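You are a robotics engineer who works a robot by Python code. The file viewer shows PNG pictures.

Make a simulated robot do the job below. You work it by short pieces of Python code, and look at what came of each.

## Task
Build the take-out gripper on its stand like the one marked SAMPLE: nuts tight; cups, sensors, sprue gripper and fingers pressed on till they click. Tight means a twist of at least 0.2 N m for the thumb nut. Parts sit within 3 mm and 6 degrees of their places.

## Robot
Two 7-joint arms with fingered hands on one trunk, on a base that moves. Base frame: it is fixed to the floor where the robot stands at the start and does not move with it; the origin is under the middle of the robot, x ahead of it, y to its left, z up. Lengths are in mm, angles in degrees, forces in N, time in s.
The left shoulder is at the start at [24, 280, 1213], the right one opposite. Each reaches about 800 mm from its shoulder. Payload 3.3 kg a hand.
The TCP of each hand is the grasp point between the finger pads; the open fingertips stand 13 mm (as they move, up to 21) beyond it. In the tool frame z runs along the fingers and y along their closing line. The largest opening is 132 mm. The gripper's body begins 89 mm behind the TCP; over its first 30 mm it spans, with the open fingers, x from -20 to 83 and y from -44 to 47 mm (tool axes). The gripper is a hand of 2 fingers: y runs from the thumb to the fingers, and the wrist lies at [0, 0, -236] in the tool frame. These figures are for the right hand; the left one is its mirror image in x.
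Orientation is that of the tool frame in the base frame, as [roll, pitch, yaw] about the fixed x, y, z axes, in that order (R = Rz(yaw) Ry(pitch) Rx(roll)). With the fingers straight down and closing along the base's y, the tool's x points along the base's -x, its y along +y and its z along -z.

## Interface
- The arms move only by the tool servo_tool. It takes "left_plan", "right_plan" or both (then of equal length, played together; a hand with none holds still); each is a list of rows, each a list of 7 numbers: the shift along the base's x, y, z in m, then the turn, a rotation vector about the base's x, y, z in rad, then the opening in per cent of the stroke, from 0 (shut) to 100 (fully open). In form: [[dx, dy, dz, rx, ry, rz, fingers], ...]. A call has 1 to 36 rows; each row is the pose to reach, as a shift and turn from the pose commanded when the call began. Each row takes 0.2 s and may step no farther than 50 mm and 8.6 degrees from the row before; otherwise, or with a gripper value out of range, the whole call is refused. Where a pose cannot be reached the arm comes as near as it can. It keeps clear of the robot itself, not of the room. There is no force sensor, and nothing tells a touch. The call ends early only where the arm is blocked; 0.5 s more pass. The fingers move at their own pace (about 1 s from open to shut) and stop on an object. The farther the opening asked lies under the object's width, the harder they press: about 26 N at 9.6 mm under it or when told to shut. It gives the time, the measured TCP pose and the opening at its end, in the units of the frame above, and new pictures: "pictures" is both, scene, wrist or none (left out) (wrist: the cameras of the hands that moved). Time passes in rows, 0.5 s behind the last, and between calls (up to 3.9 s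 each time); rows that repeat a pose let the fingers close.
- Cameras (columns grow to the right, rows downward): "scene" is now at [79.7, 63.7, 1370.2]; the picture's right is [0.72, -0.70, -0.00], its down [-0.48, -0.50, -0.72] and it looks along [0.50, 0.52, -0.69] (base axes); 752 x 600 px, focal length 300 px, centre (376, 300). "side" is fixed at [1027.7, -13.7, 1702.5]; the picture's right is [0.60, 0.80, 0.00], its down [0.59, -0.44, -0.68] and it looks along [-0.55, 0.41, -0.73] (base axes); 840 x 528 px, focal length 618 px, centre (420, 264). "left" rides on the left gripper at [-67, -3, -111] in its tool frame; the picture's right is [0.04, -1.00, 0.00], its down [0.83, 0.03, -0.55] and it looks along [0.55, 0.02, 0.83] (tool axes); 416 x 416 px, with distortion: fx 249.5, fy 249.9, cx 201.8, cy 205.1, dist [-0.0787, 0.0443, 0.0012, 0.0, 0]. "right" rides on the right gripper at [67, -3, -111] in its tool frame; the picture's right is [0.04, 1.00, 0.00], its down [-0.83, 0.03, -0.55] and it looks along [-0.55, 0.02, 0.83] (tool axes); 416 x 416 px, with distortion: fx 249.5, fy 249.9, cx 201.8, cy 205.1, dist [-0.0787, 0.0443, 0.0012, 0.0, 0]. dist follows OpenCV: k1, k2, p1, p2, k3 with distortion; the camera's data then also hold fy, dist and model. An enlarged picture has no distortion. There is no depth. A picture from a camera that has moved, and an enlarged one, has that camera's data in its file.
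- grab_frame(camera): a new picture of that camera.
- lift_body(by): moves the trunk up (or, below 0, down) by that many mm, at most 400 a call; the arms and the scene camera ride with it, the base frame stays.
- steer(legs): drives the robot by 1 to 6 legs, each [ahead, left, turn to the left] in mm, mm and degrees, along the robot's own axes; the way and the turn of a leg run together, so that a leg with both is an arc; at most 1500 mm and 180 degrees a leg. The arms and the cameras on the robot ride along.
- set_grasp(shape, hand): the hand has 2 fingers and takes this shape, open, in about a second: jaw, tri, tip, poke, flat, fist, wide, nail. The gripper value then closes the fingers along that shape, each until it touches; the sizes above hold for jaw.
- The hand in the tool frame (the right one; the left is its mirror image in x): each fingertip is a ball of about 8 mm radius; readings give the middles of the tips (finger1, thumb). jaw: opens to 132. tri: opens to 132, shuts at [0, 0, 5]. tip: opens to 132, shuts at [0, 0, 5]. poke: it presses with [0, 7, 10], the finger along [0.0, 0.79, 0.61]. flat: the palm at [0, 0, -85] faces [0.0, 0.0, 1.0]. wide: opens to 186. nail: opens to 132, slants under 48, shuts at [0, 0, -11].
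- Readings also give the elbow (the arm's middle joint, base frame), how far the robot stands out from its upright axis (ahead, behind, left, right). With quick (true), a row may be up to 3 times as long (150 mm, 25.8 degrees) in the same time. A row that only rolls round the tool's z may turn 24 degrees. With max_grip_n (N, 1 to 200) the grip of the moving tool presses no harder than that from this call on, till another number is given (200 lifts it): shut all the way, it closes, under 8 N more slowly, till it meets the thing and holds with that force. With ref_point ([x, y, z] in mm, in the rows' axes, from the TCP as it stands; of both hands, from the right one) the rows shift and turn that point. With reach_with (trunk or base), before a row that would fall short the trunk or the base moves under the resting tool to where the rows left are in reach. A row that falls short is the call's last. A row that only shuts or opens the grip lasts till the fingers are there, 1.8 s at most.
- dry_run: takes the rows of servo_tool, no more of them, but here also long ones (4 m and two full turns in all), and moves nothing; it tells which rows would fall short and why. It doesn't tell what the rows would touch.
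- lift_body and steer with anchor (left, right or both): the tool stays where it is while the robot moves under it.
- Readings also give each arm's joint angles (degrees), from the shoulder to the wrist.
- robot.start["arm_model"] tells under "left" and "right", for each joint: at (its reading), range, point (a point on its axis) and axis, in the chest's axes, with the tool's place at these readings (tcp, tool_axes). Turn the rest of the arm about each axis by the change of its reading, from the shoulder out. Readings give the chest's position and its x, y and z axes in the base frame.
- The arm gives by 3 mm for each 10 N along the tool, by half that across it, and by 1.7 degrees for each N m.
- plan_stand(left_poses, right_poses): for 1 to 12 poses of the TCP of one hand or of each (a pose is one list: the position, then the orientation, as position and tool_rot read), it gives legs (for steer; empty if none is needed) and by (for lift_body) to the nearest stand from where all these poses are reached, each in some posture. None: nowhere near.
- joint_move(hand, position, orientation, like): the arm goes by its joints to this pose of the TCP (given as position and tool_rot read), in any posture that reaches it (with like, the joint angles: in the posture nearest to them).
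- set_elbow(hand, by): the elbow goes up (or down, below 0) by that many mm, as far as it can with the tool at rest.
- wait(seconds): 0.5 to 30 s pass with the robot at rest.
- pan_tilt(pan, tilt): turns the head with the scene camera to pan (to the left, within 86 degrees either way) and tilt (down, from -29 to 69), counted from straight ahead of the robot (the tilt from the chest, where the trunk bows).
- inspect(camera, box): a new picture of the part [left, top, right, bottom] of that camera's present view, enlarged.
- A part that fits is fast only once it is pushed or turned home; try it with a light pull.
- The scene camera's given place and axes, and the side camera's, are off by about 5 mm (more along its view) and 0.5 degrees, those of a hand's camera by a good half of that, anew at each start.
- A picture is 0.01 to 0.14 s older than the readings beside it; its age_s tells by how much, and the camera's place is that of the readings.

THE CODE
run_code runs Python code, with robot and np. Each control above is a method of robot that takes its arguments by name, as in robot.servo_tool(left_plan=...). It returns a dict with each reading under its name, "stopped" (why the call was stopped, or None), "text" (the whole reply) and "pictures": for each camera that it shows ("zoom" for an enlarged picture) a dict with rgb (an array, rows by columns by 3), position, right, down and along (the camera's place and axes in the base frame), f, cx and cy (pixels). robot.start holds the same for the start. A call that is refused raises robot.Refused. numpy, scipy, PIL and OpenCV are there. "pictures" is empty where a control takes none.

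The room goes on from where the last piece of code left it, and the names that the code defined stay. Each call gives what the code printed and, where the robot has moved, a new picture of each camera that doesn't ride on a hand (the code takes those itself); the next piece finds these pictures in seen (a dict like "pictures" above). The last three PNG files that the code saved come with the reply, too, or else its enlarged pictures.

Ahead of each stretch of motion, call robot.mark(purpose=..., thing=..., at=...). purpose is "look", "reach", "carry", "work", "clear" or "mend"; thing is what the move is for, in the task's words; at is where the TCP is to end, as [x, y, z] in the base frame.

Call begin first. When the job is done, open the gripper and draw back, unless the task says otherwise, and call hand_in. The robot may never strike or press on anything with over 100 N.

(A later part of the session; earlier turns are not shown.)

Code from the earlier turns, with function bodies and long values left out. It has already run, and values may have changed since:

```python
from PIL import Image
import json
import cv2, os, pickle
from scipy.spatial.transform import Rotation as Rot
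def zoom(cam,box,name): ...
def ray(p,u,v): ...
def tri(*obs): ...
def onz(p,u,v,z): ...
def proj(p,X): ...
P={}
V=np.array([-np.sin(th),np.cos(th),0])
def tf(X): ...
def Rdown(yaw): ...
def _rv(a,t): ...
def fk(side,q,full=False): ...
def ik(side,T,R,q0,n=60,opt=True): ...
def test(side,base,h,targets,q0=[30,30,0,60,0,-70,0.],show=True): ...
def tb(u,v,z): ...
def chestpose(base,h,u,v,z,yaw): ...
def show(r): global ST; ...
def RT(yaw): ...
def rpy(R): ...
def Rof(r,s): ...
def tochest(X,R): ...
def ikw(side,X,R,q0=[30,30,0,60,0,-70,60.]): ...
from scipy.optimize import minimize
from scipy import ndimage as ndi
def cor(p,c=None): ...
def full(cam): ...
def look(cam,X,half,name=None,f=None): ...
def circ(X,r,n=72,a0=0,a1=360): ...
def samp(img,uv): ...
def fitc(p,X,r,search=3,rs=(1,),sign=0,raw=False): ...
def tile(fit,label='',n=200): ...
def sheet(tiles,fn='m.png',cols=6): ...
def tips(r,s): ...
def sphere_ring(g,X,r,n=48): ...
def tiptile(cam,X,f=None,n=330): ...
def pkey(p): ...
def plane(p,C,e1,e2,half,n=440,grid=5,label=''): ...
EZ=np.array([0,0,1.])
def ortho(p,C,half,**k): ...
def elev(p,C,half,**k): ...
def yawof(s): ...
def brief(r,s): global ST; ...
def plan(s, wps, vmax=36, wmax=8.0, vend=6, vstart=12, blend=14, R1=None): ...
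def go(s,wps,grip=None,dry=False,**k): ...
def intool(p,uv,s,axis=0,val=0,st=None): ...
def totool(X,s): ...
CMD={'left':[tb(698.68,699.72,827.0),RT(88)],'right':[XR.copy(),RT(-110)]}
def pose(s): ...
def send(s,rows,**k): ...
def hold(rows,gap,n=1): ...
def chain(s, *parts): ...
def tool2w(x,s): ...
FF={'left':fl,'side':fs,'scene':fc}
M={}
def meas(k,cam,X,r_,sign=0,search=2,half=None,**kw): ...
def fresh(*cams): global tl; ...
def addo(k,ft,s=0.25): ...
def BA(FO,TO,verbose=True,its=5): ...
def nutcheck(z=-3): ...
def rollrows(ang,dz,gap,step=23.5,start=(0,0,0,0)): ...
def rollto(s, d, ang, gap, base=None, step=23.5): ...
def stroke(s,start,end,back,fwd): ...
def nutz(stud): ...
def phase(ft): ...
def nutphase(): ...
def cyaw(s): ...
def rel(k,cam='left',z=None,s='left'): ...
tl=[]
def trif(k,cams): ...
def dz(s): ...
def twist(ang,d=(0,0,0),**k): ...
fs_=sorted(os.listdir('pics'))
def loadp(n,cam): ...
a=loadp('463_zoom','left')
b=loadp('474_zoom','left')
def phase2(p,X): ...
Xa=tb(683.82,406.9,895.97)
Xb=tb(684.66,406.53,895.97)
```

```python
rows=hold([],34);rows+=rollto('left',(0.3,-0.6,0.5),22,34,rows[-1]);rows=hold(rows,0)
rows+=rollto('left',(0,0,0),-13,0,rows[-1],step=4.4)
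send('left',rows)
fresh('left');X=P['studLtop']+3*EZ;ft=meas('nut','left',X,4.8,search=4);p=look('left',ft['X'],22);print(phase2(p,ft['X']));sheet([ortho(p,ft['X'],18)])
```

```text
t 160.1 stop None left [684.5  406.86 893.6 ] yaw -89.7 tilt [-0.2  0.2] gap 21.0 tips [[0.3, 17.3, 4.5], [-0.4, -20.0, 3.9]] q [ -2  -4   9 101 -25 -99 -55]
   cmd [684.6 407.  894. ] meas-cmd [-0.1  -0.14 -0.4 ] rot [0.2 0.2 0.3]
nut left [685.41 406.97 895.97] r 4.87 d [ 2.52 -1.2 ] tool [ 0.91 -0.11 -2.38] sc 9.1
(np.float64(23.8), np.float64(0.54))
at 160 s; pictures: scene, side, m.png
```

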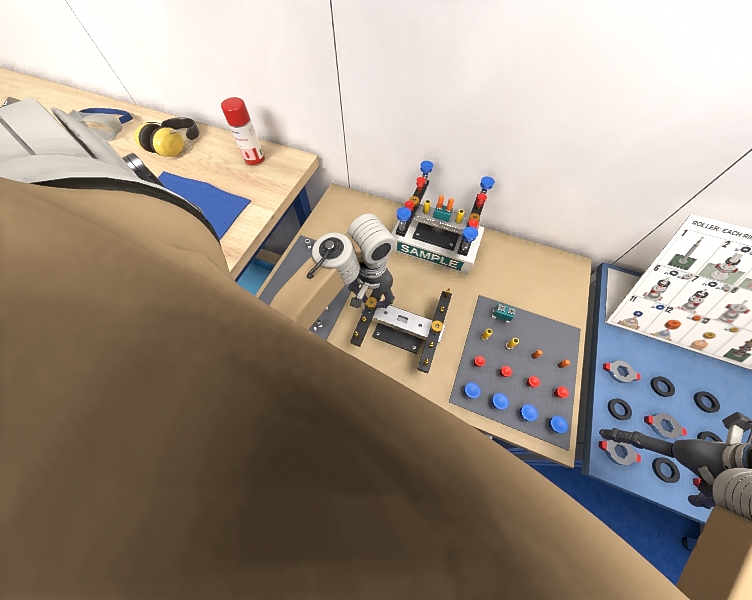

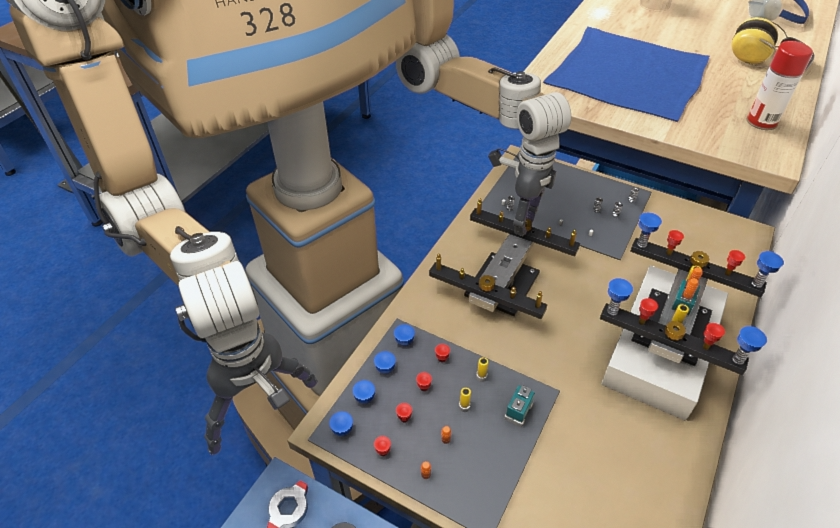

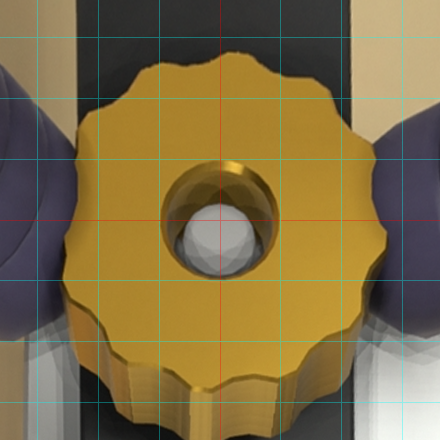

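```python
def fitcyl(p,X,r,h0,h1,search=2.5,tilt=False,rs=(1,)):
    g=cor(p);X=np.asarray(X,float);d=X-g['position'];d[2]=0;D=np.linalg.norm(d);d/=D;e=np.cross(d,EZ)
    px=p['f']/((X-g['position'])@g['along']);sg=max(0.7,0.08*px);img=ndi.gaussian_filter(p['rgb'].astype(float),(sg,sg,0));dr=max(0.2,1.2/px)
    hs=np.linspace(h0,h1,30)[:,None]
    def pts(s,rr,t,sgn): return X+hs*EZ+(s+t*hs+sgn*rr)*e
    def sc(s,rr,t=0):
        o=[np.mean(np.sqrt(1+np.linalg.norm(samp(img,proj(g,pts(s,rr-dr,t,k)))-samp(img,proj(g,pts(s,rr+dr,t,k))),axis=-1))) for k in (-1,1)]
        return np.sqrt(o[0]*o[1])
    best=max((sc(s,r*k),s,r*k) for s in np.arange(-search,search+.01,.2) for k in rs)
    x0=np.array(list(best[1:])+([0.] if tilt else []))
    o=minimize(lambda x:-sc(*x),x0,method='Nelder-Mead',options=dict(xatol=.003,fatol=1e-4,initial_simplex=x0+np.vstack([np.zeros(len(x0)),np.diag([.15,.1,.02][:len(x0)])])))
    s,rr=o.x[:2];t=o.x[2] if tilt else 0;C=X+s*e;ring=np.vstack([proj(g,pts(s,rr,t,k))[::4] for k in (-1,1)])
    return dict(p=p,X=C,e=e,s=s,r=rr,t=np.degrees(t),uv=proj(g,C+(h0+h1)/2*EZ),score=-o.fun,ring=ring,px=px)
def measc(k,cam,X,r_,h0,h1,**kw):
    p=look(cam,X+(h0+h1)/2*EZ,max(r_,abs(h1-h0)/2)+8,f=FF[cam]);ft=fitcyl(p,X,r_,h0,h1,**kw);M[k,cam]=ft
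    tl.append(tile(dict(ft,r=max(r_,abs(h1-h0)/2.5)),k+' '+cam));print(k,cam,'s %.2f along'%ft['s'],tf(ft['e'])[:2],'r %.2f tilt %.1f sc %.1f'%(ft['r'],ft['t'],ft['score']));return ft
def axis(k,cams):
    A=np.array([M[k,c]['e'][:2] for c in cams]);b=np.array([M[k,c]['e'][:2]@M[k,c]['X'][:2] for c in cams])
    xy=np.linalg.lstsq(A,b,rcond=None)[0];X=np.r_[xy,M[k,cams[0]]['X'][2]];print(' =>',k,tf(X),np.round(A@xy-b,2));return X
fresh('side','scene','left')
ZB=879.3
STEM={'Rf':tb(683.25-94,240.65,ZB),'Rb':tb(683.25+94,240.65,ZB),'Lf':tb(682.9-94,408.3,ZB),'Lb':tb(682.9+94,408.3,ZB),'rf':tb(683.25-48,240.65,ZB),'rb':tb(683.25+48,240.65,ZB),'lf':tb(682.9-48,408.3,ZB),'lb':tb(682.9+48,408.3,ZB)}
for k in ('Rf','Rb','Lf'):
    for c in ('side','scene'): measc(k,c,STEM[k],4,4,24)
    axis(k,('side','scene'))
sheet(tl)
sheet([elev(look('side',STEM['Rb']+20*EZ,25),STEM['Rb']+20*EZ,25,label='long'),elev(look('side',STEM['rb']+20*EZ,25),STEM['rb']+20*EZ,25,label='short'),elev(look('side',P['sp3']-14*EZ,25),P['sp3']-14*EZ,25,label='spring')],'m2.png')
```

```text
Rf side s -0.97 along [0.89 0.45] r 4.43 tilt 0.0 sc 9.3
Rf scene s 2.60 along [-0.13 -0.99] r 4.26 tilt 0.0 sc 5.8
 => Rf [589.51 237.99 879.3 ] [0. 0.]
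Rb side s 0.25 along [0.98 0.22] r 4.32 tilt 0.0 sc 7.7
Rb scene s -2.14 along [-0.07 -1.  ] r 4.49 tilt 0.0 sc 7.3
 => Rb [777.02 242.81 879.3 ] [-0. -0.]
Lf side s -0.77 along [0.93 0.38] r 4.38 tilt 0.0 sc 8.7
Lf scene s 2.80 along [ 0.55 -0.83] r 4.52 tilt 0.0 sc 7.4
 => Lf [589.32 405.22 879.3 ] [ 0. -0.]
at 160 s; pictures: m.png, m2.png
```

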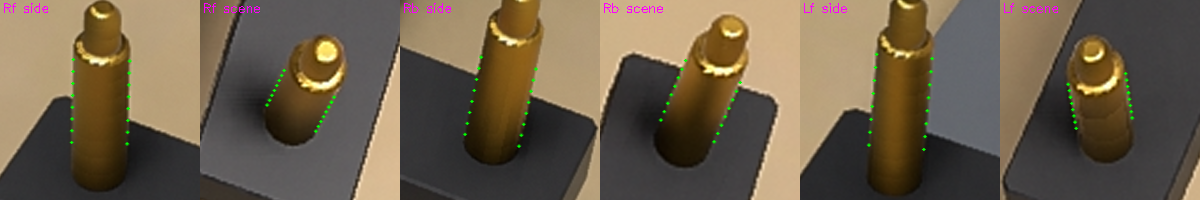

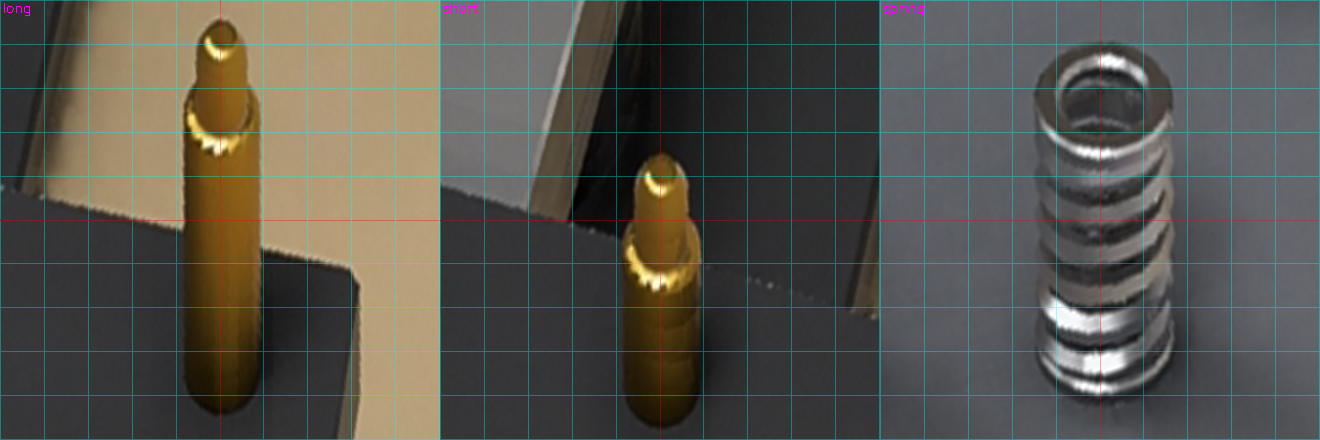

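```python
t2=[]
for k in ('Rf','Rb','Lf'):
    for c in ('side','scene'):
        t2.append(ortho(look(c,STEM[k],25,f=FF[c]),STEM[k],22,n=330,label=k+' '+c))
t2.append(ortho(look('left',STEM['lb'],30,f=FF['left']),STEM['lb'],22,n=330,label='lb left'))
t2.append(ortho(look('left',STEM['lf'],30,f=FF['left']),STEM['lf'],22,n=330,label='lf left'))
sheet(t2,cols=4)
```

```text
at 160 s; pictures: m.png
```

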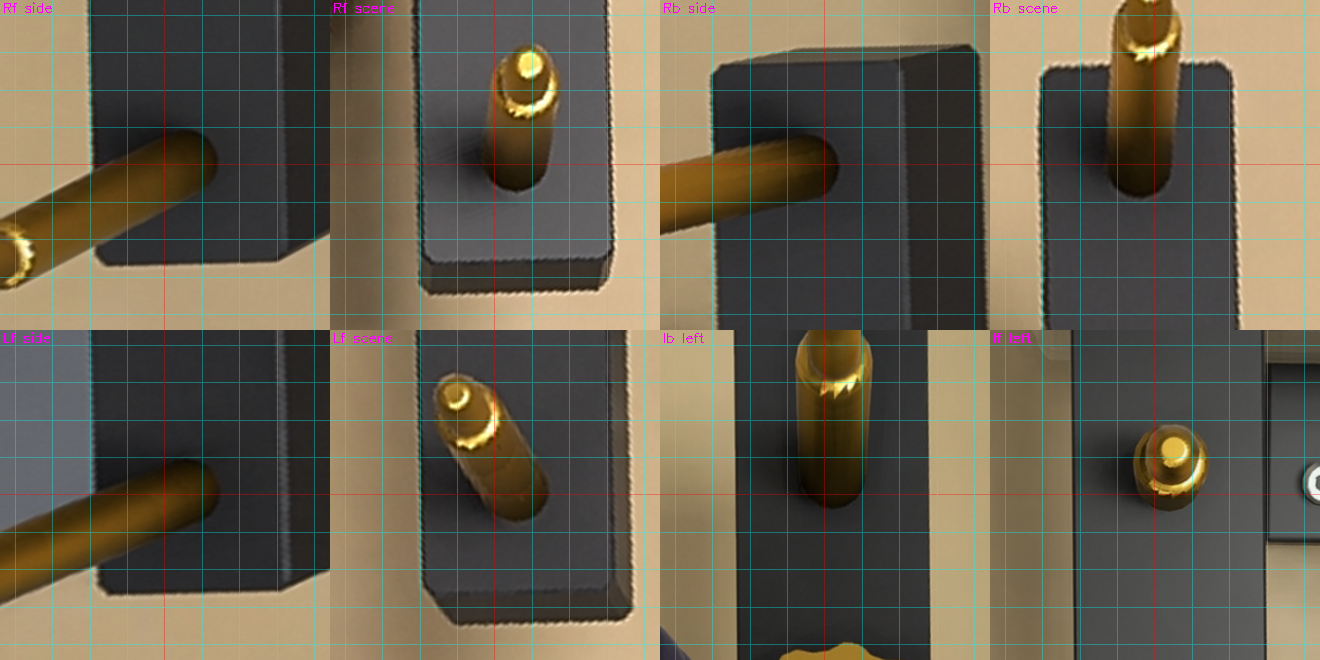

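```python
LEAN=Rot.from_rotvec(np.radians(-10)*V).as_matrix()
for k in ('sp1','sp2','sp3','sp4'):
    print(k,tf(P[k]),[ (np.round(q),round(e,1),round(m)) for q,e,m in [ikw('left',np.r_[P[k][:2],830],LEAN@RT(-90),[10,10,20,80,0,-80,-100.])]])
for k in ('Rf','Rb','Lf','Lb'):
    print(k,[ (np.round(q),round(e,1),round(m)) for q,e,m in [ikw('left',np.r_[STEM[k][:2],z_],LEAN@RT(-90),[10,10,0,80,0,-80,-60.]) for z_ in (955,)]])
fresh('side','scene')
for k in ('sp1','sp2','sp3','sp4'):
    meas(k,'side',P[k],7.6,search=1.5);measc(k+'c','side',P[k],7.7,-26,-3,search=1.5)
sheet(tl,cols=4)
```

```text
sp1 [610.43 526.83 834.97] [(array([-28.,   5.,  17., 105., -28., -67., -55.]), np.float64(0.0), 28)]
sp2 [773.52 611.42 835.14] [(array([  6.,   7.,  40.,  73., -18., -72., -93.]), np.float64(0.0), 30)]
sp3 [813.97 616.74 834.83] [(array([ 13.,  12.,  37.,  61., -13., -69., -96.]), np.float64(0.0), 35)]
sp4 [830.88 679.43 834.52] [(array([  20.,   21.,   42.,   44.,  -13.,  -63., -105.]), np.float64(0.0), 42)]
Rf [(array([  10.,    7.,  -56.,  109.,    9., -106.,  -23.]), np.float64(0.0), 9)]
Rb [(array([ 25.,  -3., -25.,  78.,   4., -95., -49.]), np.float64(0.0), 20)]
Lf [(array([-20.,  22., -27., 133.,   8., -99., -44.]), np.float64(0.0), 11)]
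Lb [(array([  8.,   4.,  -2., 101.,   5., -99., -74.]), np.float64(0.0), 16)]
sp1 side [610.31 526.22 834.97] r 7.45 d [-0.12 -0.61] tool [ -73.36 -119.54   59.3 ] sc 7.7
sp1c side s 0.30 along [0.95 0.32] r 7.25 tilt 0.0 sc 5.1
sp2 side [773.88 611.21 835.14] r 7.44 d [ 0.35 -0.22] tool [  90.65 -203.67   58.85] sc 8.3
sp2c side s 0.36 along [0.99 0.15] r 7.77 tilt 0.0 sc 4.9
sp3 side [814.34 617.11 834.83] r 7.45 d [0.37 0.37] tool [ 131.15 -209.36   59.05] sc 8.2
sp3c side s 0.58 along [0.99 0.11] r 7.56 tilt 0.0 sc 5.5
sp4 side [830.68 677.89 834.52] r 7.06 d [-0.19 -1.54] tool [ 147.81 -270.06   59.51] sc 8.0
sp4c side s 0.29 along [1.   0.09] r 7.63 tilt 0.0 sc 5.7
at 160 s; pictures: m.png
```

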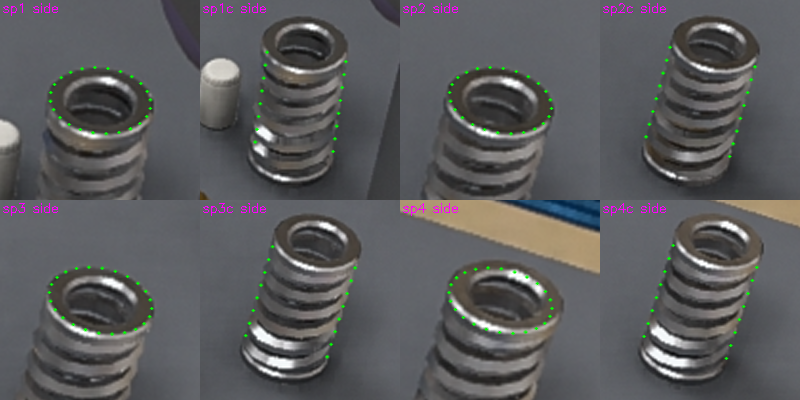

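```python
robot.mark(purpose='clear',thing='second thumb nut',at=list(tb(684.6,407,930)))
send('left',hold([],36))
S4=tf(P['sp4']);robot.mark(purpose='reach',thing='spring',at=list(np.r_[P['sp4'][:2],830]))
go('left',[(684.6,407,932,0,36),(740,530,925,0,32),(S4[0]-.5,S4[1],880,0,28),(S4[0]-.5,S4[1],843,0,28)],blend=22,R1=np.radians(-10)*V)
def seespring(k):
    fresh('left','side','scene');X=P[k]
    meas(k,'left',X,7.5,search=3);measc(k+'c','left',X,7.6,-26,-3,search=3)
    for T in tips(ST,'left'): tl.append(tiptile('left',T,FF['left'],200)[0])
    tl.append(cv2.resize(look('left',X,40)['rgb'],(200,200)));sheet(tl)
seespring('sp4')
```

```text
t 161.2 stop None left [685.11 406.26 894.4 ] yaw -90.0 tilt [-0.3  0.1] gap 36.2 tips [[0.1, 26.1, 4.9], [0.0, -27.1, 4.4]] q [ -2  -4   9 101 -25 -99 -55]
   cmd [684.6 407.  894. ] meas-cmd [ 0.51 -0.74  0.4 ] rot [ 0.1  0.3 -0. ]
t 165.0 stop None left [830.64 678.46 842.9 ] yaw -89.9 tilt [9.9 0.3] gap 29.7 tips [[0.9, 21.9, 4.6], [0.3, -23.2, 4.1]] q [ 17  22  40  50 -22 -66 -94]
   cmd [830.38 679.43 843.  ] meas-cmd [ 0.26 -0.97 -0.1 ] rot [ 0.3  -0.    0.05]
sp4 left [832.21 679.58 834.52] r 7.58 d [1.33 0.15] tool [ 0.09 -1.08  8.53] sc 10.4
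sp4c left s 0.02 along [-0.03 -1.  ] r 7.46 tilt 0.0 sc 6.4
at 165 s; pictures: scene, side, m.png
```

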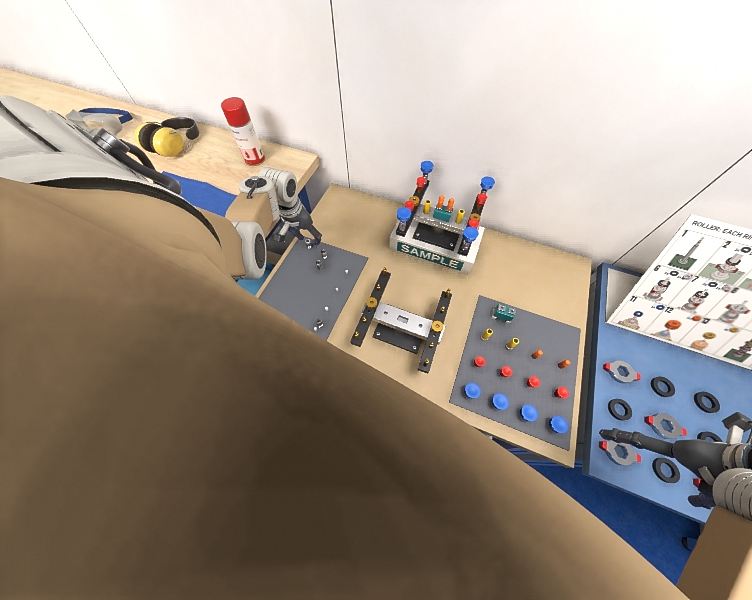

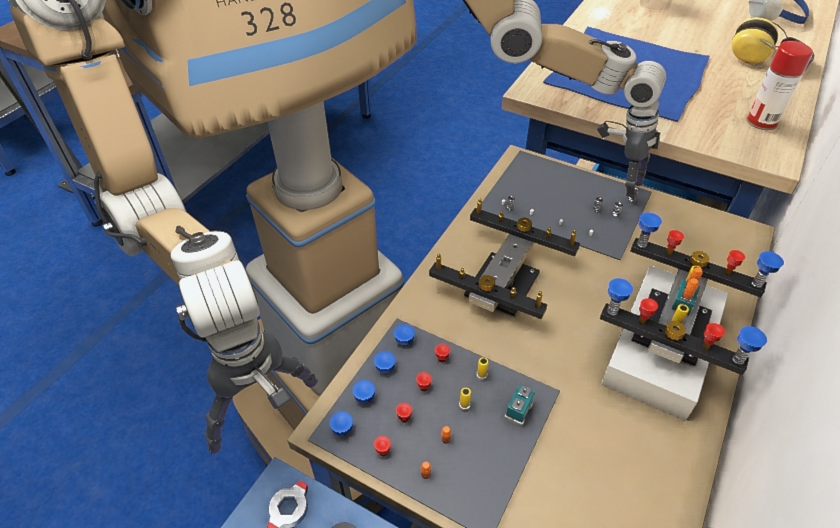

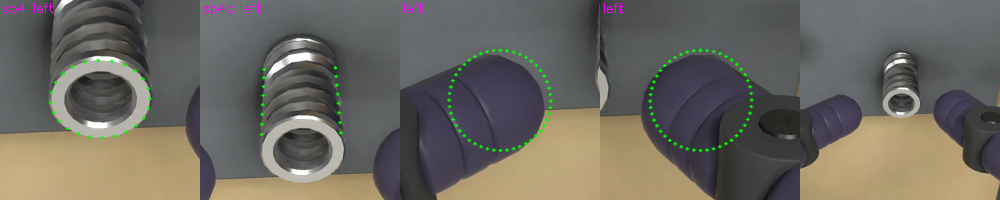

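```python
def c3(s): return tf(CMD[s][0])
c=c3('left');send('left',chain('left',('go',[(c[0]+.4,c[1]+1.2,830,0,24)],dict(vmax=7)),('grip',0,1)),max_grip_n=10)
STEM['Rb']=tb(777.0,242.8,ZB);STEM['Rf']=tb(589.5,238.0,ZB);STEM['Lf']=tb(589.3,405.2,ZB)
robot.mark(purpose='carry',thing='spring',at=list(tb(775.8,242.8,906)))
c=c3('left');go('left',[(c[0],c[1],875,0,0),(815,560,962,0,0),(775.8,300,962,0,0),(775.8,242.8,962,0,0),(775.8,242.8,946,0,0)],blend=20,vstart=8)
def springin(stem):
    fresh('left','side','scene');X=tool2w((0,0,4.4),'left')+9*EZ
    meas('spt','left',X,7.5,search=2.5);meas('spt','scene',X,7.5,search=2.5)
    for c in ('left','side','scene'): measc('spb',c,X-26*EZ,7.5,0,12,search=3,tilt=False)
    axis('spb',('side','scene'));axis('spb',('side','left'))
    for c in ('left','side','scene'): measc('stem',c,STEM[stem],4.4,4,24,search=3)
    axis('stem',('side','scene'));axis('stem',('side','left'))
    sheet(tl,cols=4);Y=STEM[stem]+45*EZ
    sheet([elev(look(c,Y,32,f=FF[c]),Y,30,label=c) for c in ('left','side','scene')],'m2.png')
springin('Rb')
```

```text
t 167.0 stop None left [831.33 680.24 830.2 ] yaw -90.0 tilt [9.9 0.2] gap 13.0 tips [[0.0, 14.2, 5.5], [-0.2, -12.3, 4.3]] q [ 18  23  39  44 -20 -62 -95]
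   cmd [830.78 680.63 830.  ] meas-cmd [ 0.55 -0.39  0.2 ] rot [0.2  0.1  0.03]
t 171.9 stop None left [776.12 242.86 945.6 ] yaw -89.9 tilt [ 9.9 -0.1] gap 13.0 tips [[0.0, 14.2, 5.5], [-0.2, -12.3, 4.3]] q [ 24  -3 -20  78 -19 -94 -32]
   cmd [775.8 242.8 946. ] meas-cmd [ 0.32  0.06 -0.4 ] rot [-0.1  -0.    0.08]
spt left [776.74 240.25 950.27] r 7.65 d [-0.14 -2.6 ] tool [ 1.42  2.62 -4.48] sc 12.1
spt scene [774.86 241.4  950.27] r 7.49 d [-2.02 -1.45] tool [-0.43  1.47 -4.81] sc 6.2
spb left s 2.22 along [-0.03 -1.  ] r 7.83 tilt 0.0 sc 8.6
spb side s -3.34 along [0.98 0.22] r 6.95 tilt 0.0 sc 3.7
spb scene s -1.40 along [-0.06 -1.  ] r 7.64 tilt 0.0 sc 7.0
 => spb [773.09 244.48 924.27] [-0.  0.]
 => spb [773.94 240.72 924.27] [0. 0.]
stem left s 0.90 along [-0.03 -1.  ] r 4.40 tilt 0.0 sc 7.8
stem side s 0.01 along [0.98 0.22] r 4.35 tilt 0.0 sc 7.2
stem scene s 0.38 along [-0.06 -1.  ] r 4.61 tilt 0.0 sc 2.8
 => stem [777.1  242.41 879.3 ] [0. 0.]
 => stem [777.22 241.9  879.3 ] [-0.  0.]
at 172 s; pictures: scene, side, m.png, m2.png
```

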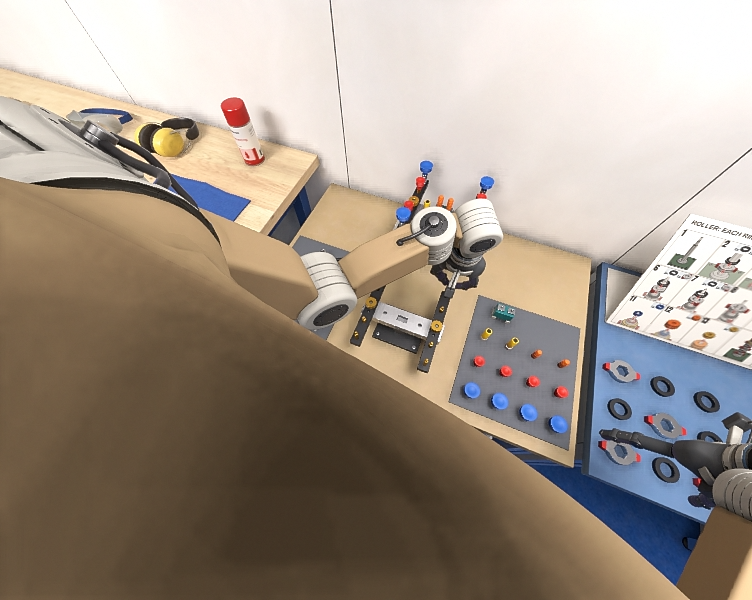

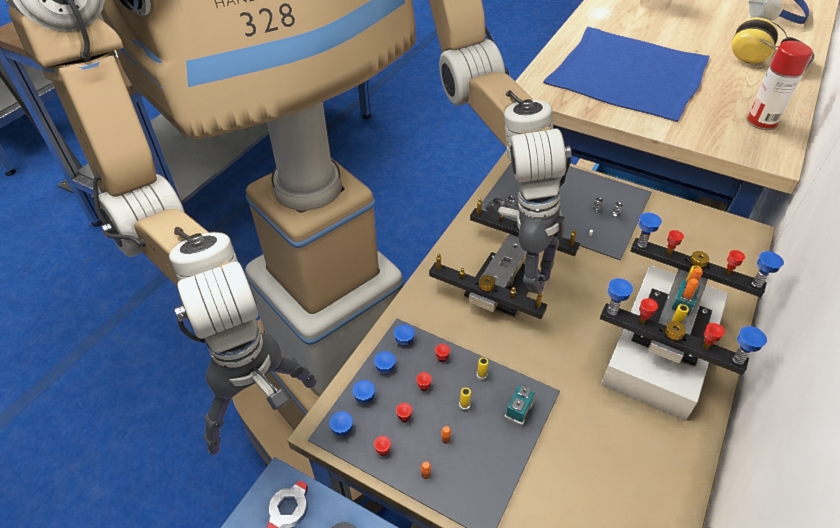

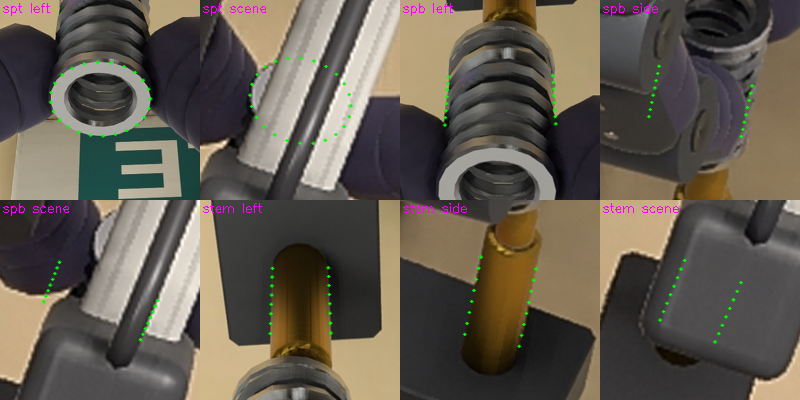

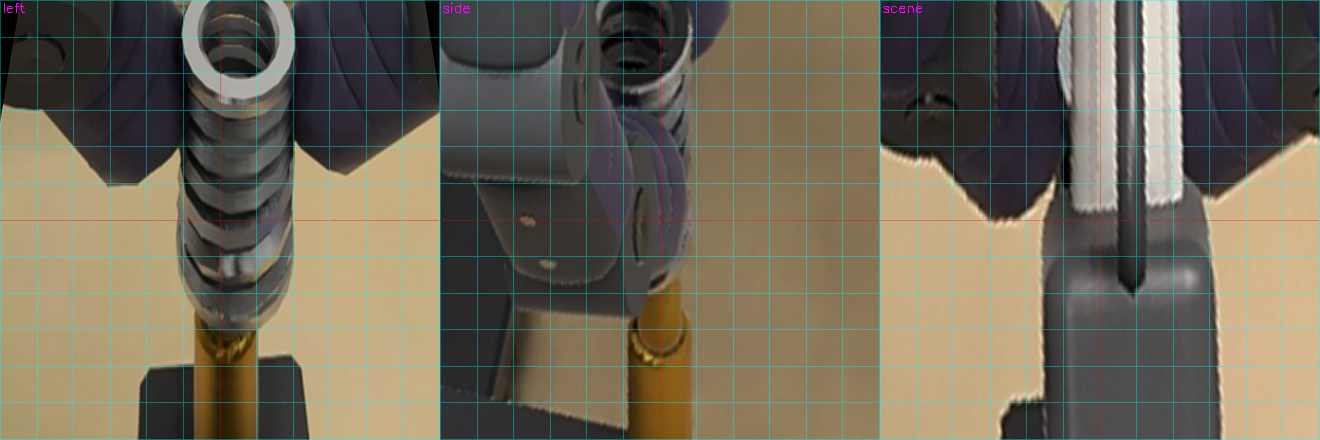

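```python
c=c3('left');go('left',[(c[0]+3.0,c[1]+1.3,943,0,0),(c[0]+3.0,c[1]+1.3,905.5,0,0)],vmax=8,vstart=4,vend=3,blend=1.5)
def viewstem(stem,h=25,half=30,cams=('left','side','scene')):
    Y=STEM[stem]+h*EZ;sheet([elev(look(c,Y,half+2),Y,half,label=c) for c in cams],'m2.png')
viewstem('Rb')
```

```text
t 173.4 stop None left [777.56 243.64 905.5 ] yaw -89.7 tilt [ 9.9 -0. ] gap 13.0 tips [[0.0, 14.2, 5.5], [-0.2, -12.3, 4.3]] q [ 25  -2 -23  69 -17 -85 -30]
   cmd [778.8 244.1 905.5] meas-cmd [-1.24 -0.46  0.  ] rot [-0.1   0.1   0.28]
at 173 s; pictures: scene, side, m2.png
```

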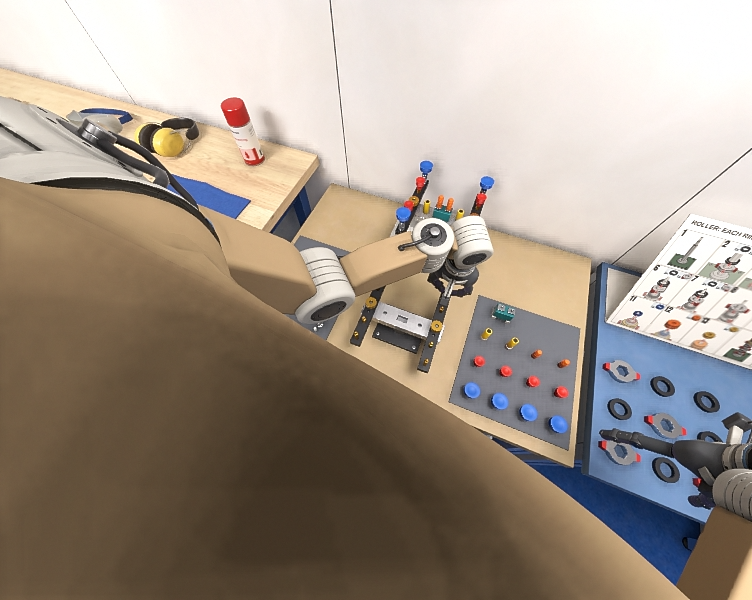

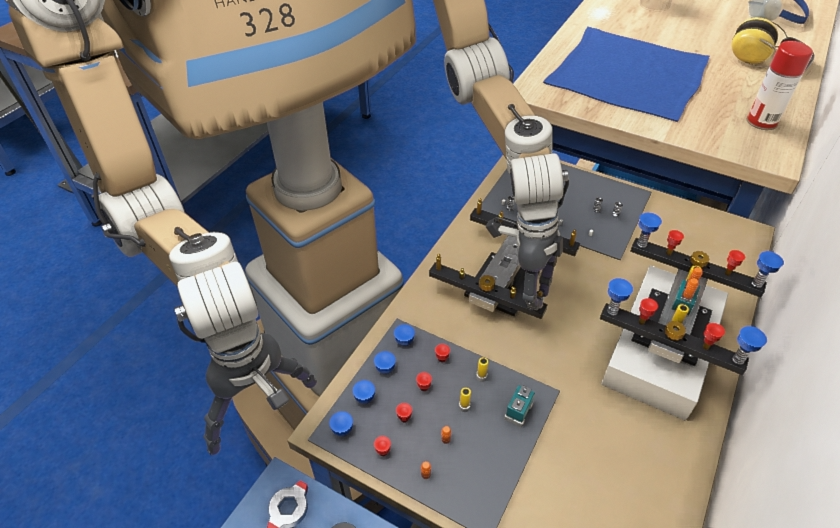

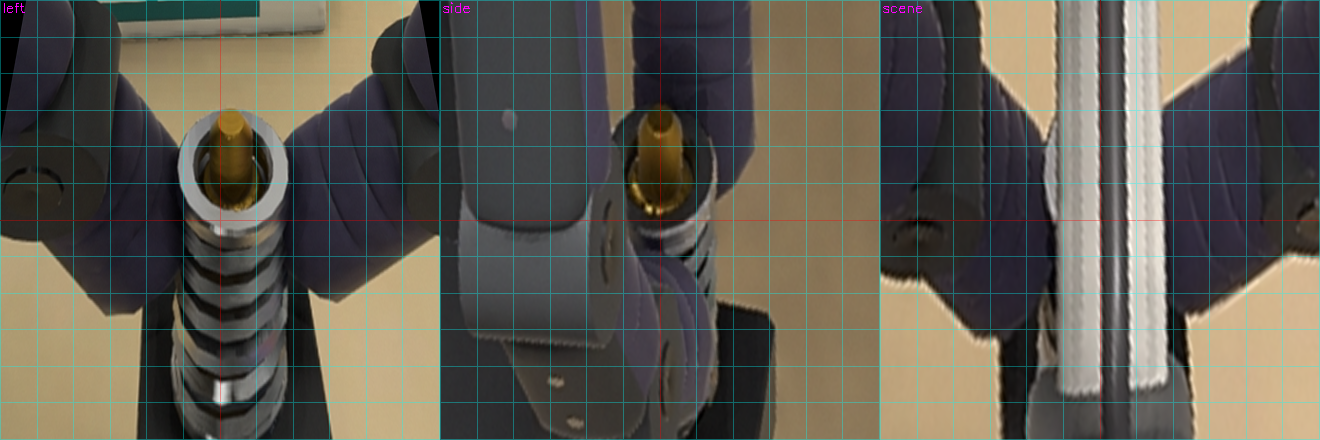

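```python
def tospring(k):
    c=c3('left');robot.mark(purpose='clear',thing='spring',at=list(tb(c[0],c[1],940)))
    send('left',hold([],27))
    S_=tf(P[k]);robot.mark(purpose='reach',thing='spring',at=list(np.r_[P[k][:2],830]))
    t=(470-c[1])/(S_[1]-c[1]);mid=c+(S_-c)*t
    go('left',[(c[0],c[1],942,0,27),(mid[0],470,940,0,27),(S_[0]-.5,S_[1],880,0,27),(S_[0]-.5,S_[1],843,0,27)],blend=18)
    seespring(k)
    tc=np.mean(tips(ST,'left'),0)-1.0*V;X=M[k,'left']['X'].copy();d=tf(X-tc);d[0]+=0.3;d[1]=0.5*(d[1]+(M[k+'c','left']['X']-tc)@V);print('corr',d[:2]);return d
d=tospring('sp3')
```

```text
t 174.4 stop None left [777.53 243.32 905.8 ] yaw -89.9 tilt [ 9.8 -0.1] gap 28.1 tips [[0.3, 21.2, 5.1], [-0.1, -22.9, 4.4]] q [ 25  -2 -23  69 -17 -85 -30]
   cmd [778.8 244.1 905.5] meas-cmd [-1.27 -0.78  0.3 ] rot [-0.1   0.2   0.08]
t 178.7 stop None left [813.48 615.37 843.6 ] yaw -89.9 tilt [ 9.8 -0.1] gap 28.8 tips [[0.4, 22.0, 5.6], [-0.1, -22.9, 4.4]] q [ 11  15  35  64 -28 -70 -80]
   cmd [813.47 616.74 843.  ] meas-cmd [ 0.01 -1.37  0.6 ] rot [-0.1   0.2   0.08]
sp3 left [814.29 616.21 834.83] r 7.48 d [ 0.32 -0.53] tool [-0.7  -0.85  8.78] sc 11.0
sp3c left s 0.57 along [-0.04 -1.  ] r 7.66 tilt 0.0 sc 5.4
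corr [0.11 1.38]
at 179 s; pictures: scene, side, m.png
```

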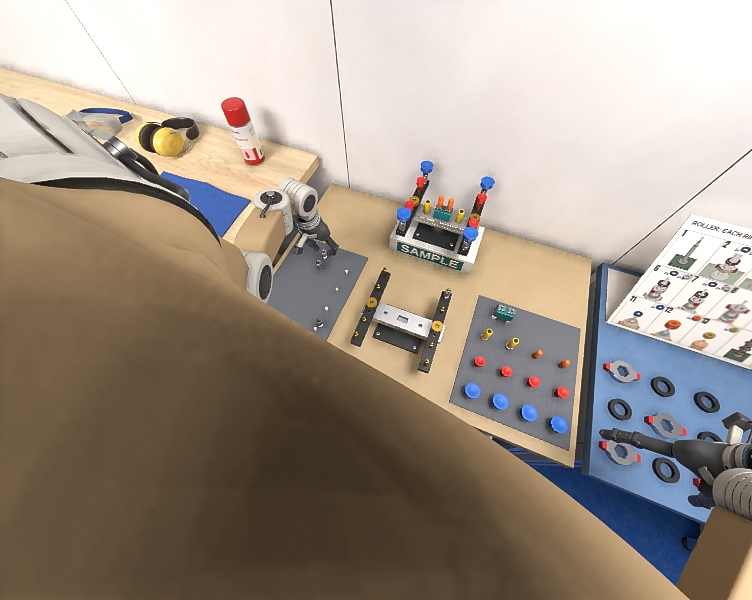

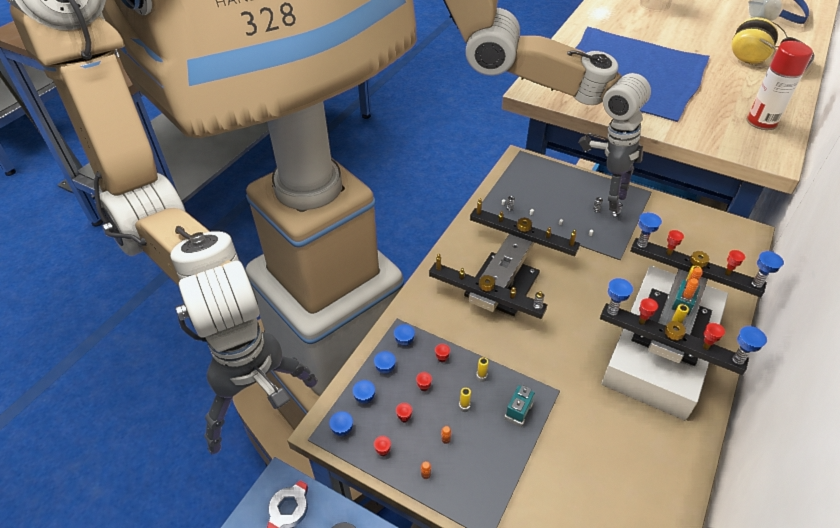

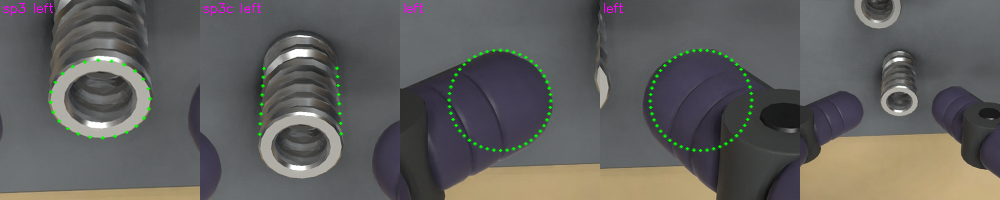

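```python
fresh('side','scene')
for k,dv in (('Lb',2.2),('Lf',0),('Rf',0),('lb',1),('lf',-1.5),('rb',1),('rf',-1.3)):
    hh=24 if k[0].isupper() else 12
    for c in ('side','scene'): measc(k,c,STEM[k]+dv*V,4.4,3,hh,search=1.5)
    STEM[k]=axis(k,('side','scene'))
sheet(tl,'m0.png',cols=7)
def pickspring(d,stem):
    c=c3('left');send('left',chain('left',('go',[(c[0]+d[0],c[1]+d[1]*.8,830,0,24)],dict(vmax=7)),('grip',0,1)),max_grip_n=10)
    T=tf(STEM[stem])+np.array([0.5,1.0,0]);robot.mark(purpose='carry',thing='spring',at=list(tb(T[0],T[1],906)))
    c=c3('left');t=(470-c[1])/(T[1]-c[1]);mid=c+(T-c)*t
    go('left',[(c[0],c[1],875,0,0),(mid[0],470,960,0,0),(T[0],T[1],961,0,0),(T[0],T[1],946,0,0)],blend=18,vstart=8)
    fresh('left','side','scene');X=tool2w((0,0,4.4),'left')+9*EZ
    meas('spt','left',X,7.5,search=2.5);measc('spb','left',X-26*EZ,7.6,0,12,search=3);measc('stem','left',STEM[stem],4.4,4,24,search=3)
    sheet(tl,cols=4);viewstem(stem,45)
pickspring(d,'Lb')
```

```text
Lb side s -0.23 along [0.98 0.18] r 4.31 tilt 0.0 sc 7.4
Lb scene s 0.15 along [ 0.33 -0.94] r 4.54 tilt 0.0 sc 7.8
 => Lb [776.71 410.28 879.3 ] [ 0. -0.]
Lf side s 0.03 along [0.93 0.38] r 4.35 tilt 0.0 sc 7.8
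Lf scene s -0.20 along [ 0.54 -0.84] r 4.52 tilt 0.0 sc 6.3
 => Lf [589.25 405.41 879.3 ] [0. 0.]
Rf side s -0.09 along [0.89 0.45] r 4.44 tilt 0.0 sc 8.2
Rf scene s 0.31 along [-0.14 -0.99] r 4.23 tilt 0.0 sc 6.0
 => Rf [589.57 237.67 879.3 ] [0. 0.]
lb side s -0.16 along [0.97 0.23] r 4.17 tilt 0.0 sc 5.1
lb scene s -0.38 along [ 0.37 -0.93] r 4.28 tilt 0.0 sc 6.0
 => lb [730.66 409.62 879.3 ] [-0. -0.]
lf side s 0.24 along [0.94 0.33] r 4.36 tilt 0.0 sc 5.3
lf scene s -0.43 along [ 0.47 -0.88] r 4.03 tilt 0.0 sc 6.3
 => lf [634.97 407.33 879.3 ] [-0. -0.]
rb side s -0.15 along [0.96 0.28] r 4.21 tilt 0.0 sc 4.6
rb scene s -0.15 along [-0.08 -1.  ] r 4.26 tilt 0.0 sc 5.9
 => rb [731.04 241.81 879.3 ] [ 0. -0.]
rf side s 0.22 along [0.92 0.4 ] r 4.47 tilt 0.0 sc 5.0
rf scene s 0.48 along [-0.11 -0.99] r 4.25 tilt 0.0 sc 6.1
 => rf [635.72 238.81 879.3 ] [ 0. -0.]
t 180.7 stop None left [813.63 617.17 830.5 ] yaw -89.9 tilt [ 9.8 -0.2] gap 12.4 tips [[0.2, 13.0, 5.0], [0.6, -14.1, 4.0]] q [ 12  16  33  60 -26 -67 -80]
   cmd [813.58 617.84 830.  ] meas-cmd [ 0.04 -0.67  0.5 ] rot [-0.2   0.2   0.07]
t 184.3 stop None left [777.72 411.5  946.  ] yaw -89.9 tilt [ 9.8 -0.1] gap 11.9 tips [[0.2, 13.0, 5.0], [-0.1, -12.8, 3.7]] q [  9  -1  13  99 -31 -98 -52]
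   cmd [777.21 411.28 946.  ] meas-cmd [0.51 0.23 0.  ] rot [-0.1   0.2   0.08]
spt left [780.67 409.4  950.66] r 7.74 d [ 2.2  -2.09] tool [ 3.7   2.11 -4.09] sc 10.9
spb left s 2.28 along [-0.03 -1.  ] r 7.72 tilt 0.0 sc 9.6
stem left s 0.45 along [-0.04 -1.  ] r 4.47 tilt 0.0 sc 8.2
at 184 s; pictures: scene, side, m0.png, m.png, m2.png
```

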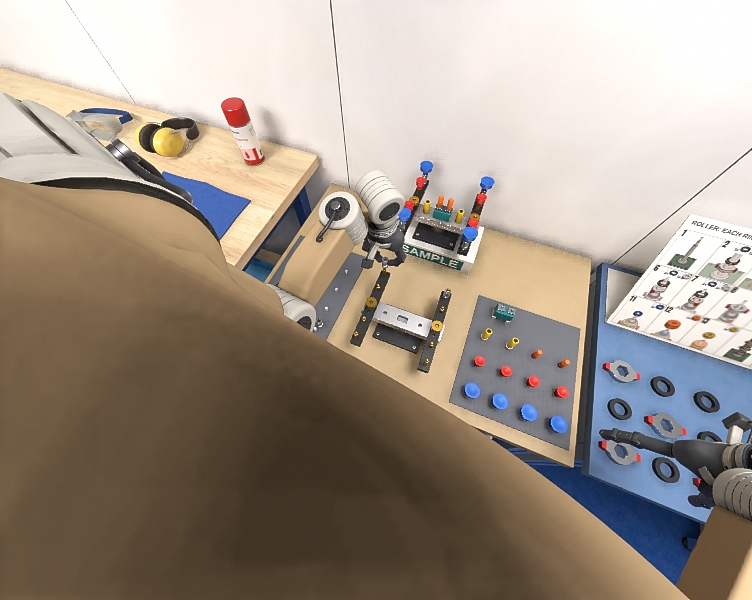

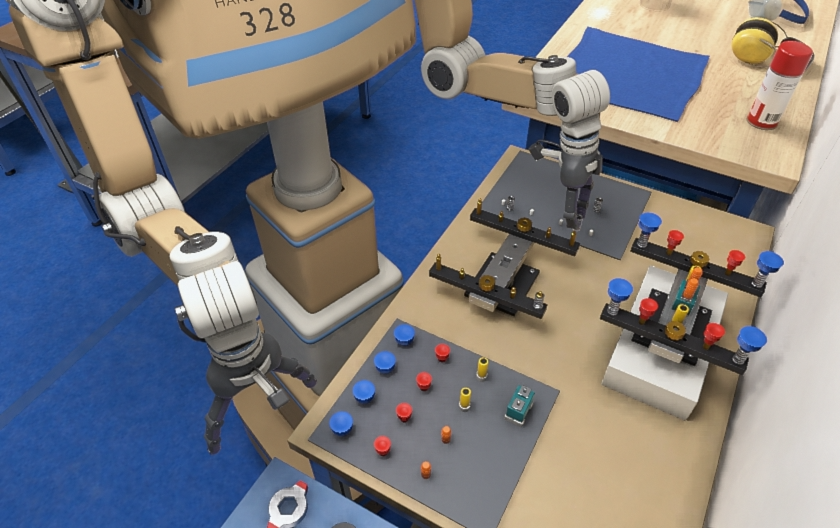

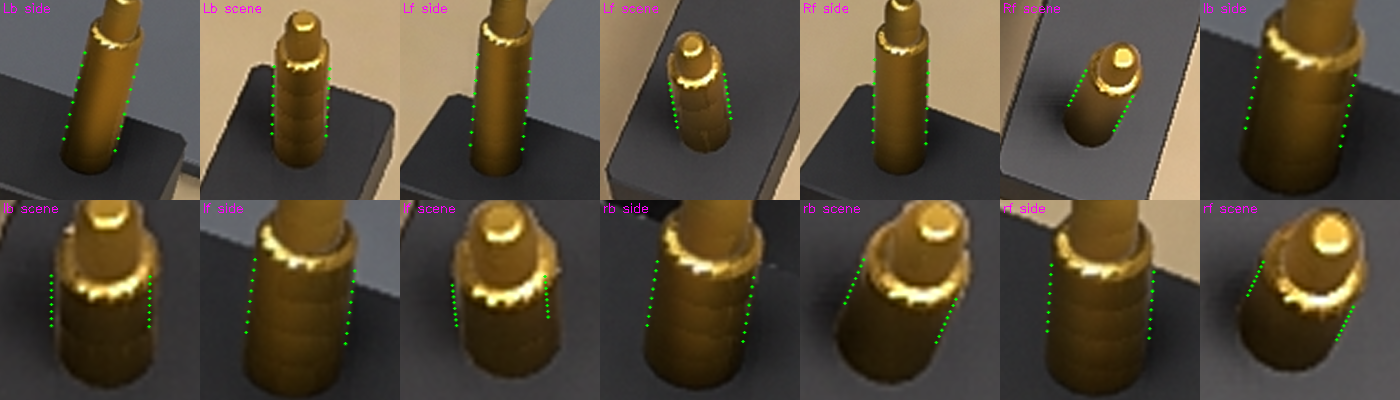

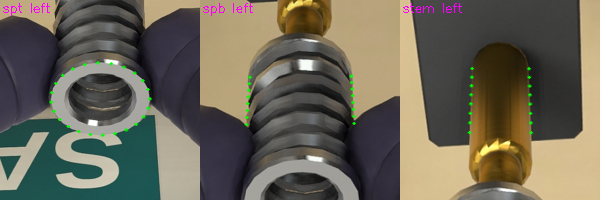

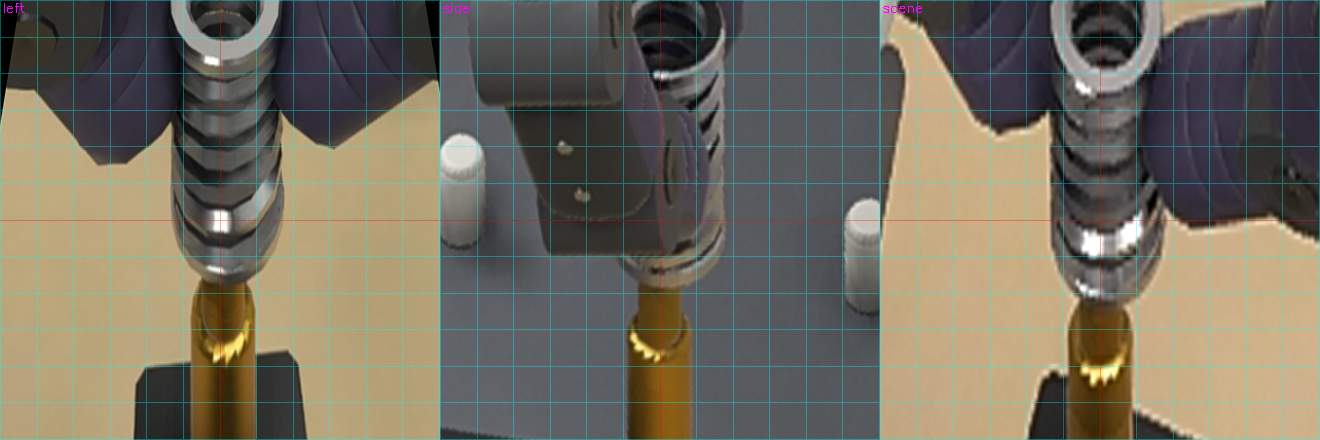

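```python
def putspring(du,dv,stem):
    c=c3('left');go('left',[(c[0]+du,c[1]+dv,943,0,0),(c[0]+du,c[1]+dv,905,0,0)],vmax=8,vstart=4,vend=3,blend=1.5);viewstem(stem)
putspring(-1.3,0.6,'Lb')
```

```text
t 186.0 stop None left [775.93 412.63 905.1 ] yaw -89.8 tilt [ 9.9 -0.1] gap 11.6 tips [[-0.1, 13.5, 5.0], [-0.1, -12.8, 3.7]] q [  7   4   7  91 -30 -89 -48]
   cmd [775.91 411.88 905.  ] meas-cmd [0.01 0.76 0.1 ] rot [-0.1   0.1   0.18]
at 186 s; pictures: scene, side, m2.png
```

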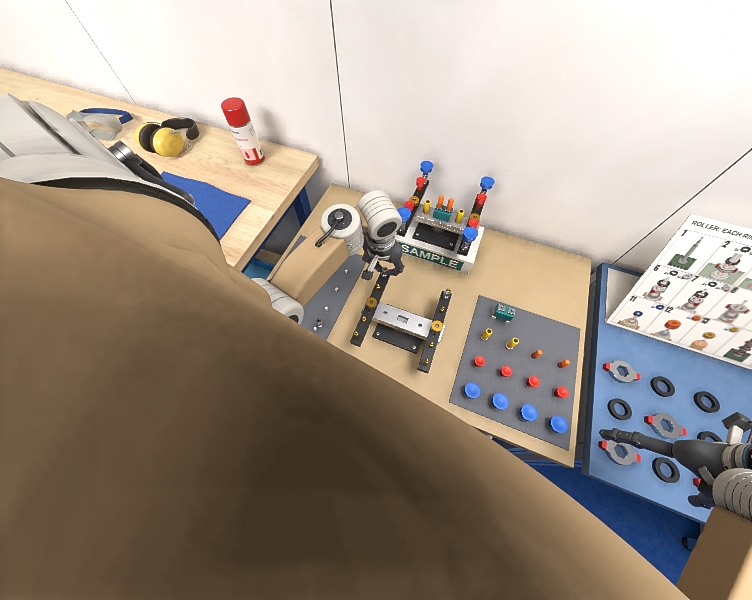

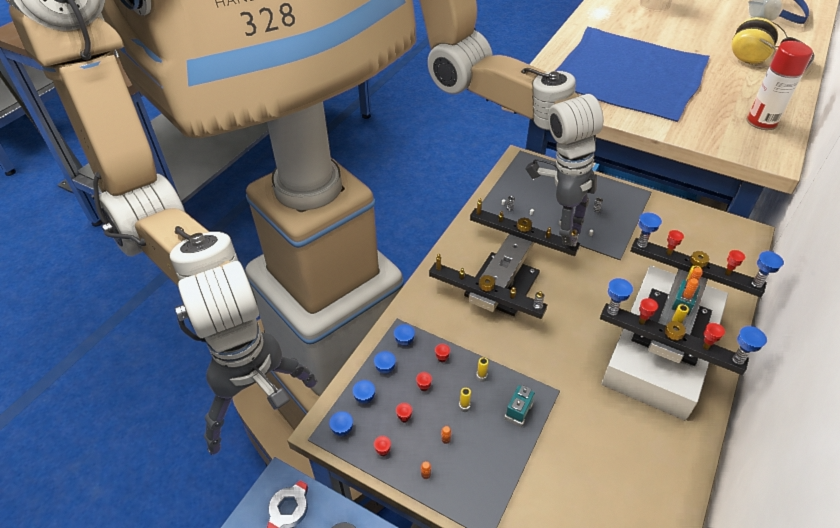

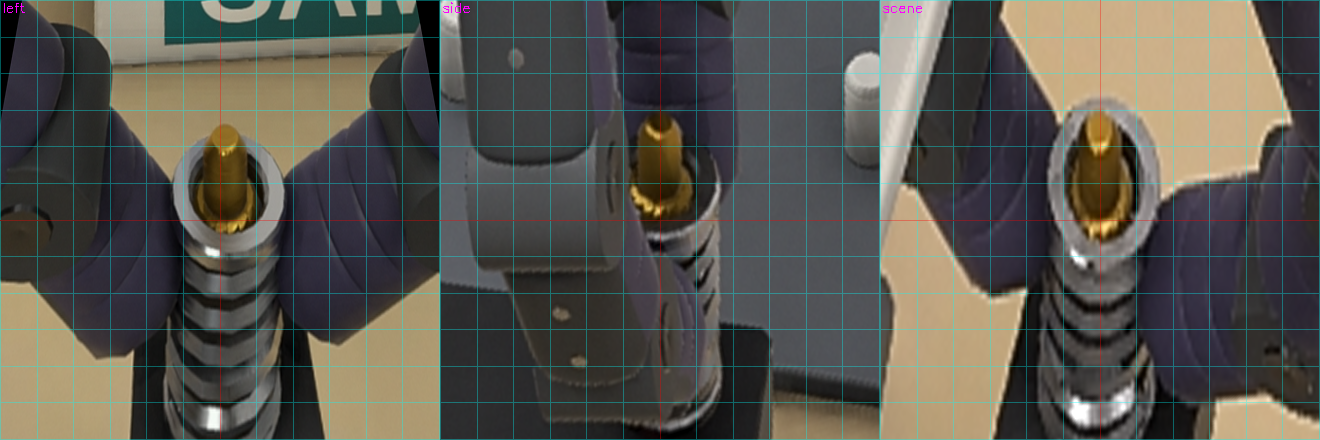

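```python
d=tospring('sp2');Image.open('m.png').save('m0.png')
if abs(d[:2]).max()<3 and M['sp2','left']['score']>8: pickspring(d,'Rf')
```

```text
t 187.0 stop None left [775.93 412.63 905.2 ] yaw -89.9 tilt [ 9.8 -0.1] gap 29.2 tips [[0.4, 22.3, 5.2], [0.0, -22.3, 3.4]] q [  7   4   7  91 -30 -89 -48]
   cmd [775.91 411.88 905.  ] meas-cmd [0.01 0.76 0.2 ] rot [-0.1   0.2   0.08]
t 190.2 stop None left [772.56 610.34 843.  ] yaw -89.9 tilt [ 9.8 -0.1] gap 27.5 tips [[0.4, 22.3, 5.2], [0.0, -22.3, 3.4]] q [  4  10  39  76 -31 -73 -79]
   cmd [773.02 611.42 843.  ] meas-cmd [-0.46 -1.08  0.  ] rot [-0.1   0.2   0.08]
sp2 left [773.17 611.42 835.14] r 7.56 d [-0.35 -0.  ] tool [-0.73 -1.1   7.85] sc 10.8
sp2c left s 0.28 along [-0.03 -1.  ] r 7.57 tilt 0.0 sc 5.8
corr [-0.02  1.95]
t 192.3 stop None left [774.03 611.66 830.3 ] yaw -89.9 tilt [ 9.8 -0.2] gap 11.6 tips [[0.0, 13.0, 4.5], [-0.1, -14.5, 4.2]] q [  4  11  37  72 -30 -70 -79]
   cmd [773.01 612.99 830.  ] meas-cmd [ 1.02 -1.33  0.3 ] rot [-0.2   0.2   0.07]
t 196.8 stop None left [590.09 237.44 946.6 ] yaw -89.9 tilt [ 9.8 -0.1] gap 11.5 tips [[0.0, 13.0, 4.5], [-0.1, -14.5, 4.2]] q [   0   -4  -32  106  -43 -107    3]
   cmd [590.07 238.67 946.  ] meas-cmd [ 0.02 -1.23  0.6 ] rot [-0.1   0.2   0.08]
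spt left [588.79 236.8  951.26] r 7.51 d [-2.05 -0.63] tool [-0.49  0.65 -4.82] sc 12.6
spb left s 0.91 along [-0.04 -1.  ] r 7.57 tilt 0.0 sc 7.2
stem left s 0.76 along [-0.04 -1.  ] r 4.45 tilt 0.0 sc 7.1
at 197 s; pictures: scene, side, m0.png, m.png, m2.png
```

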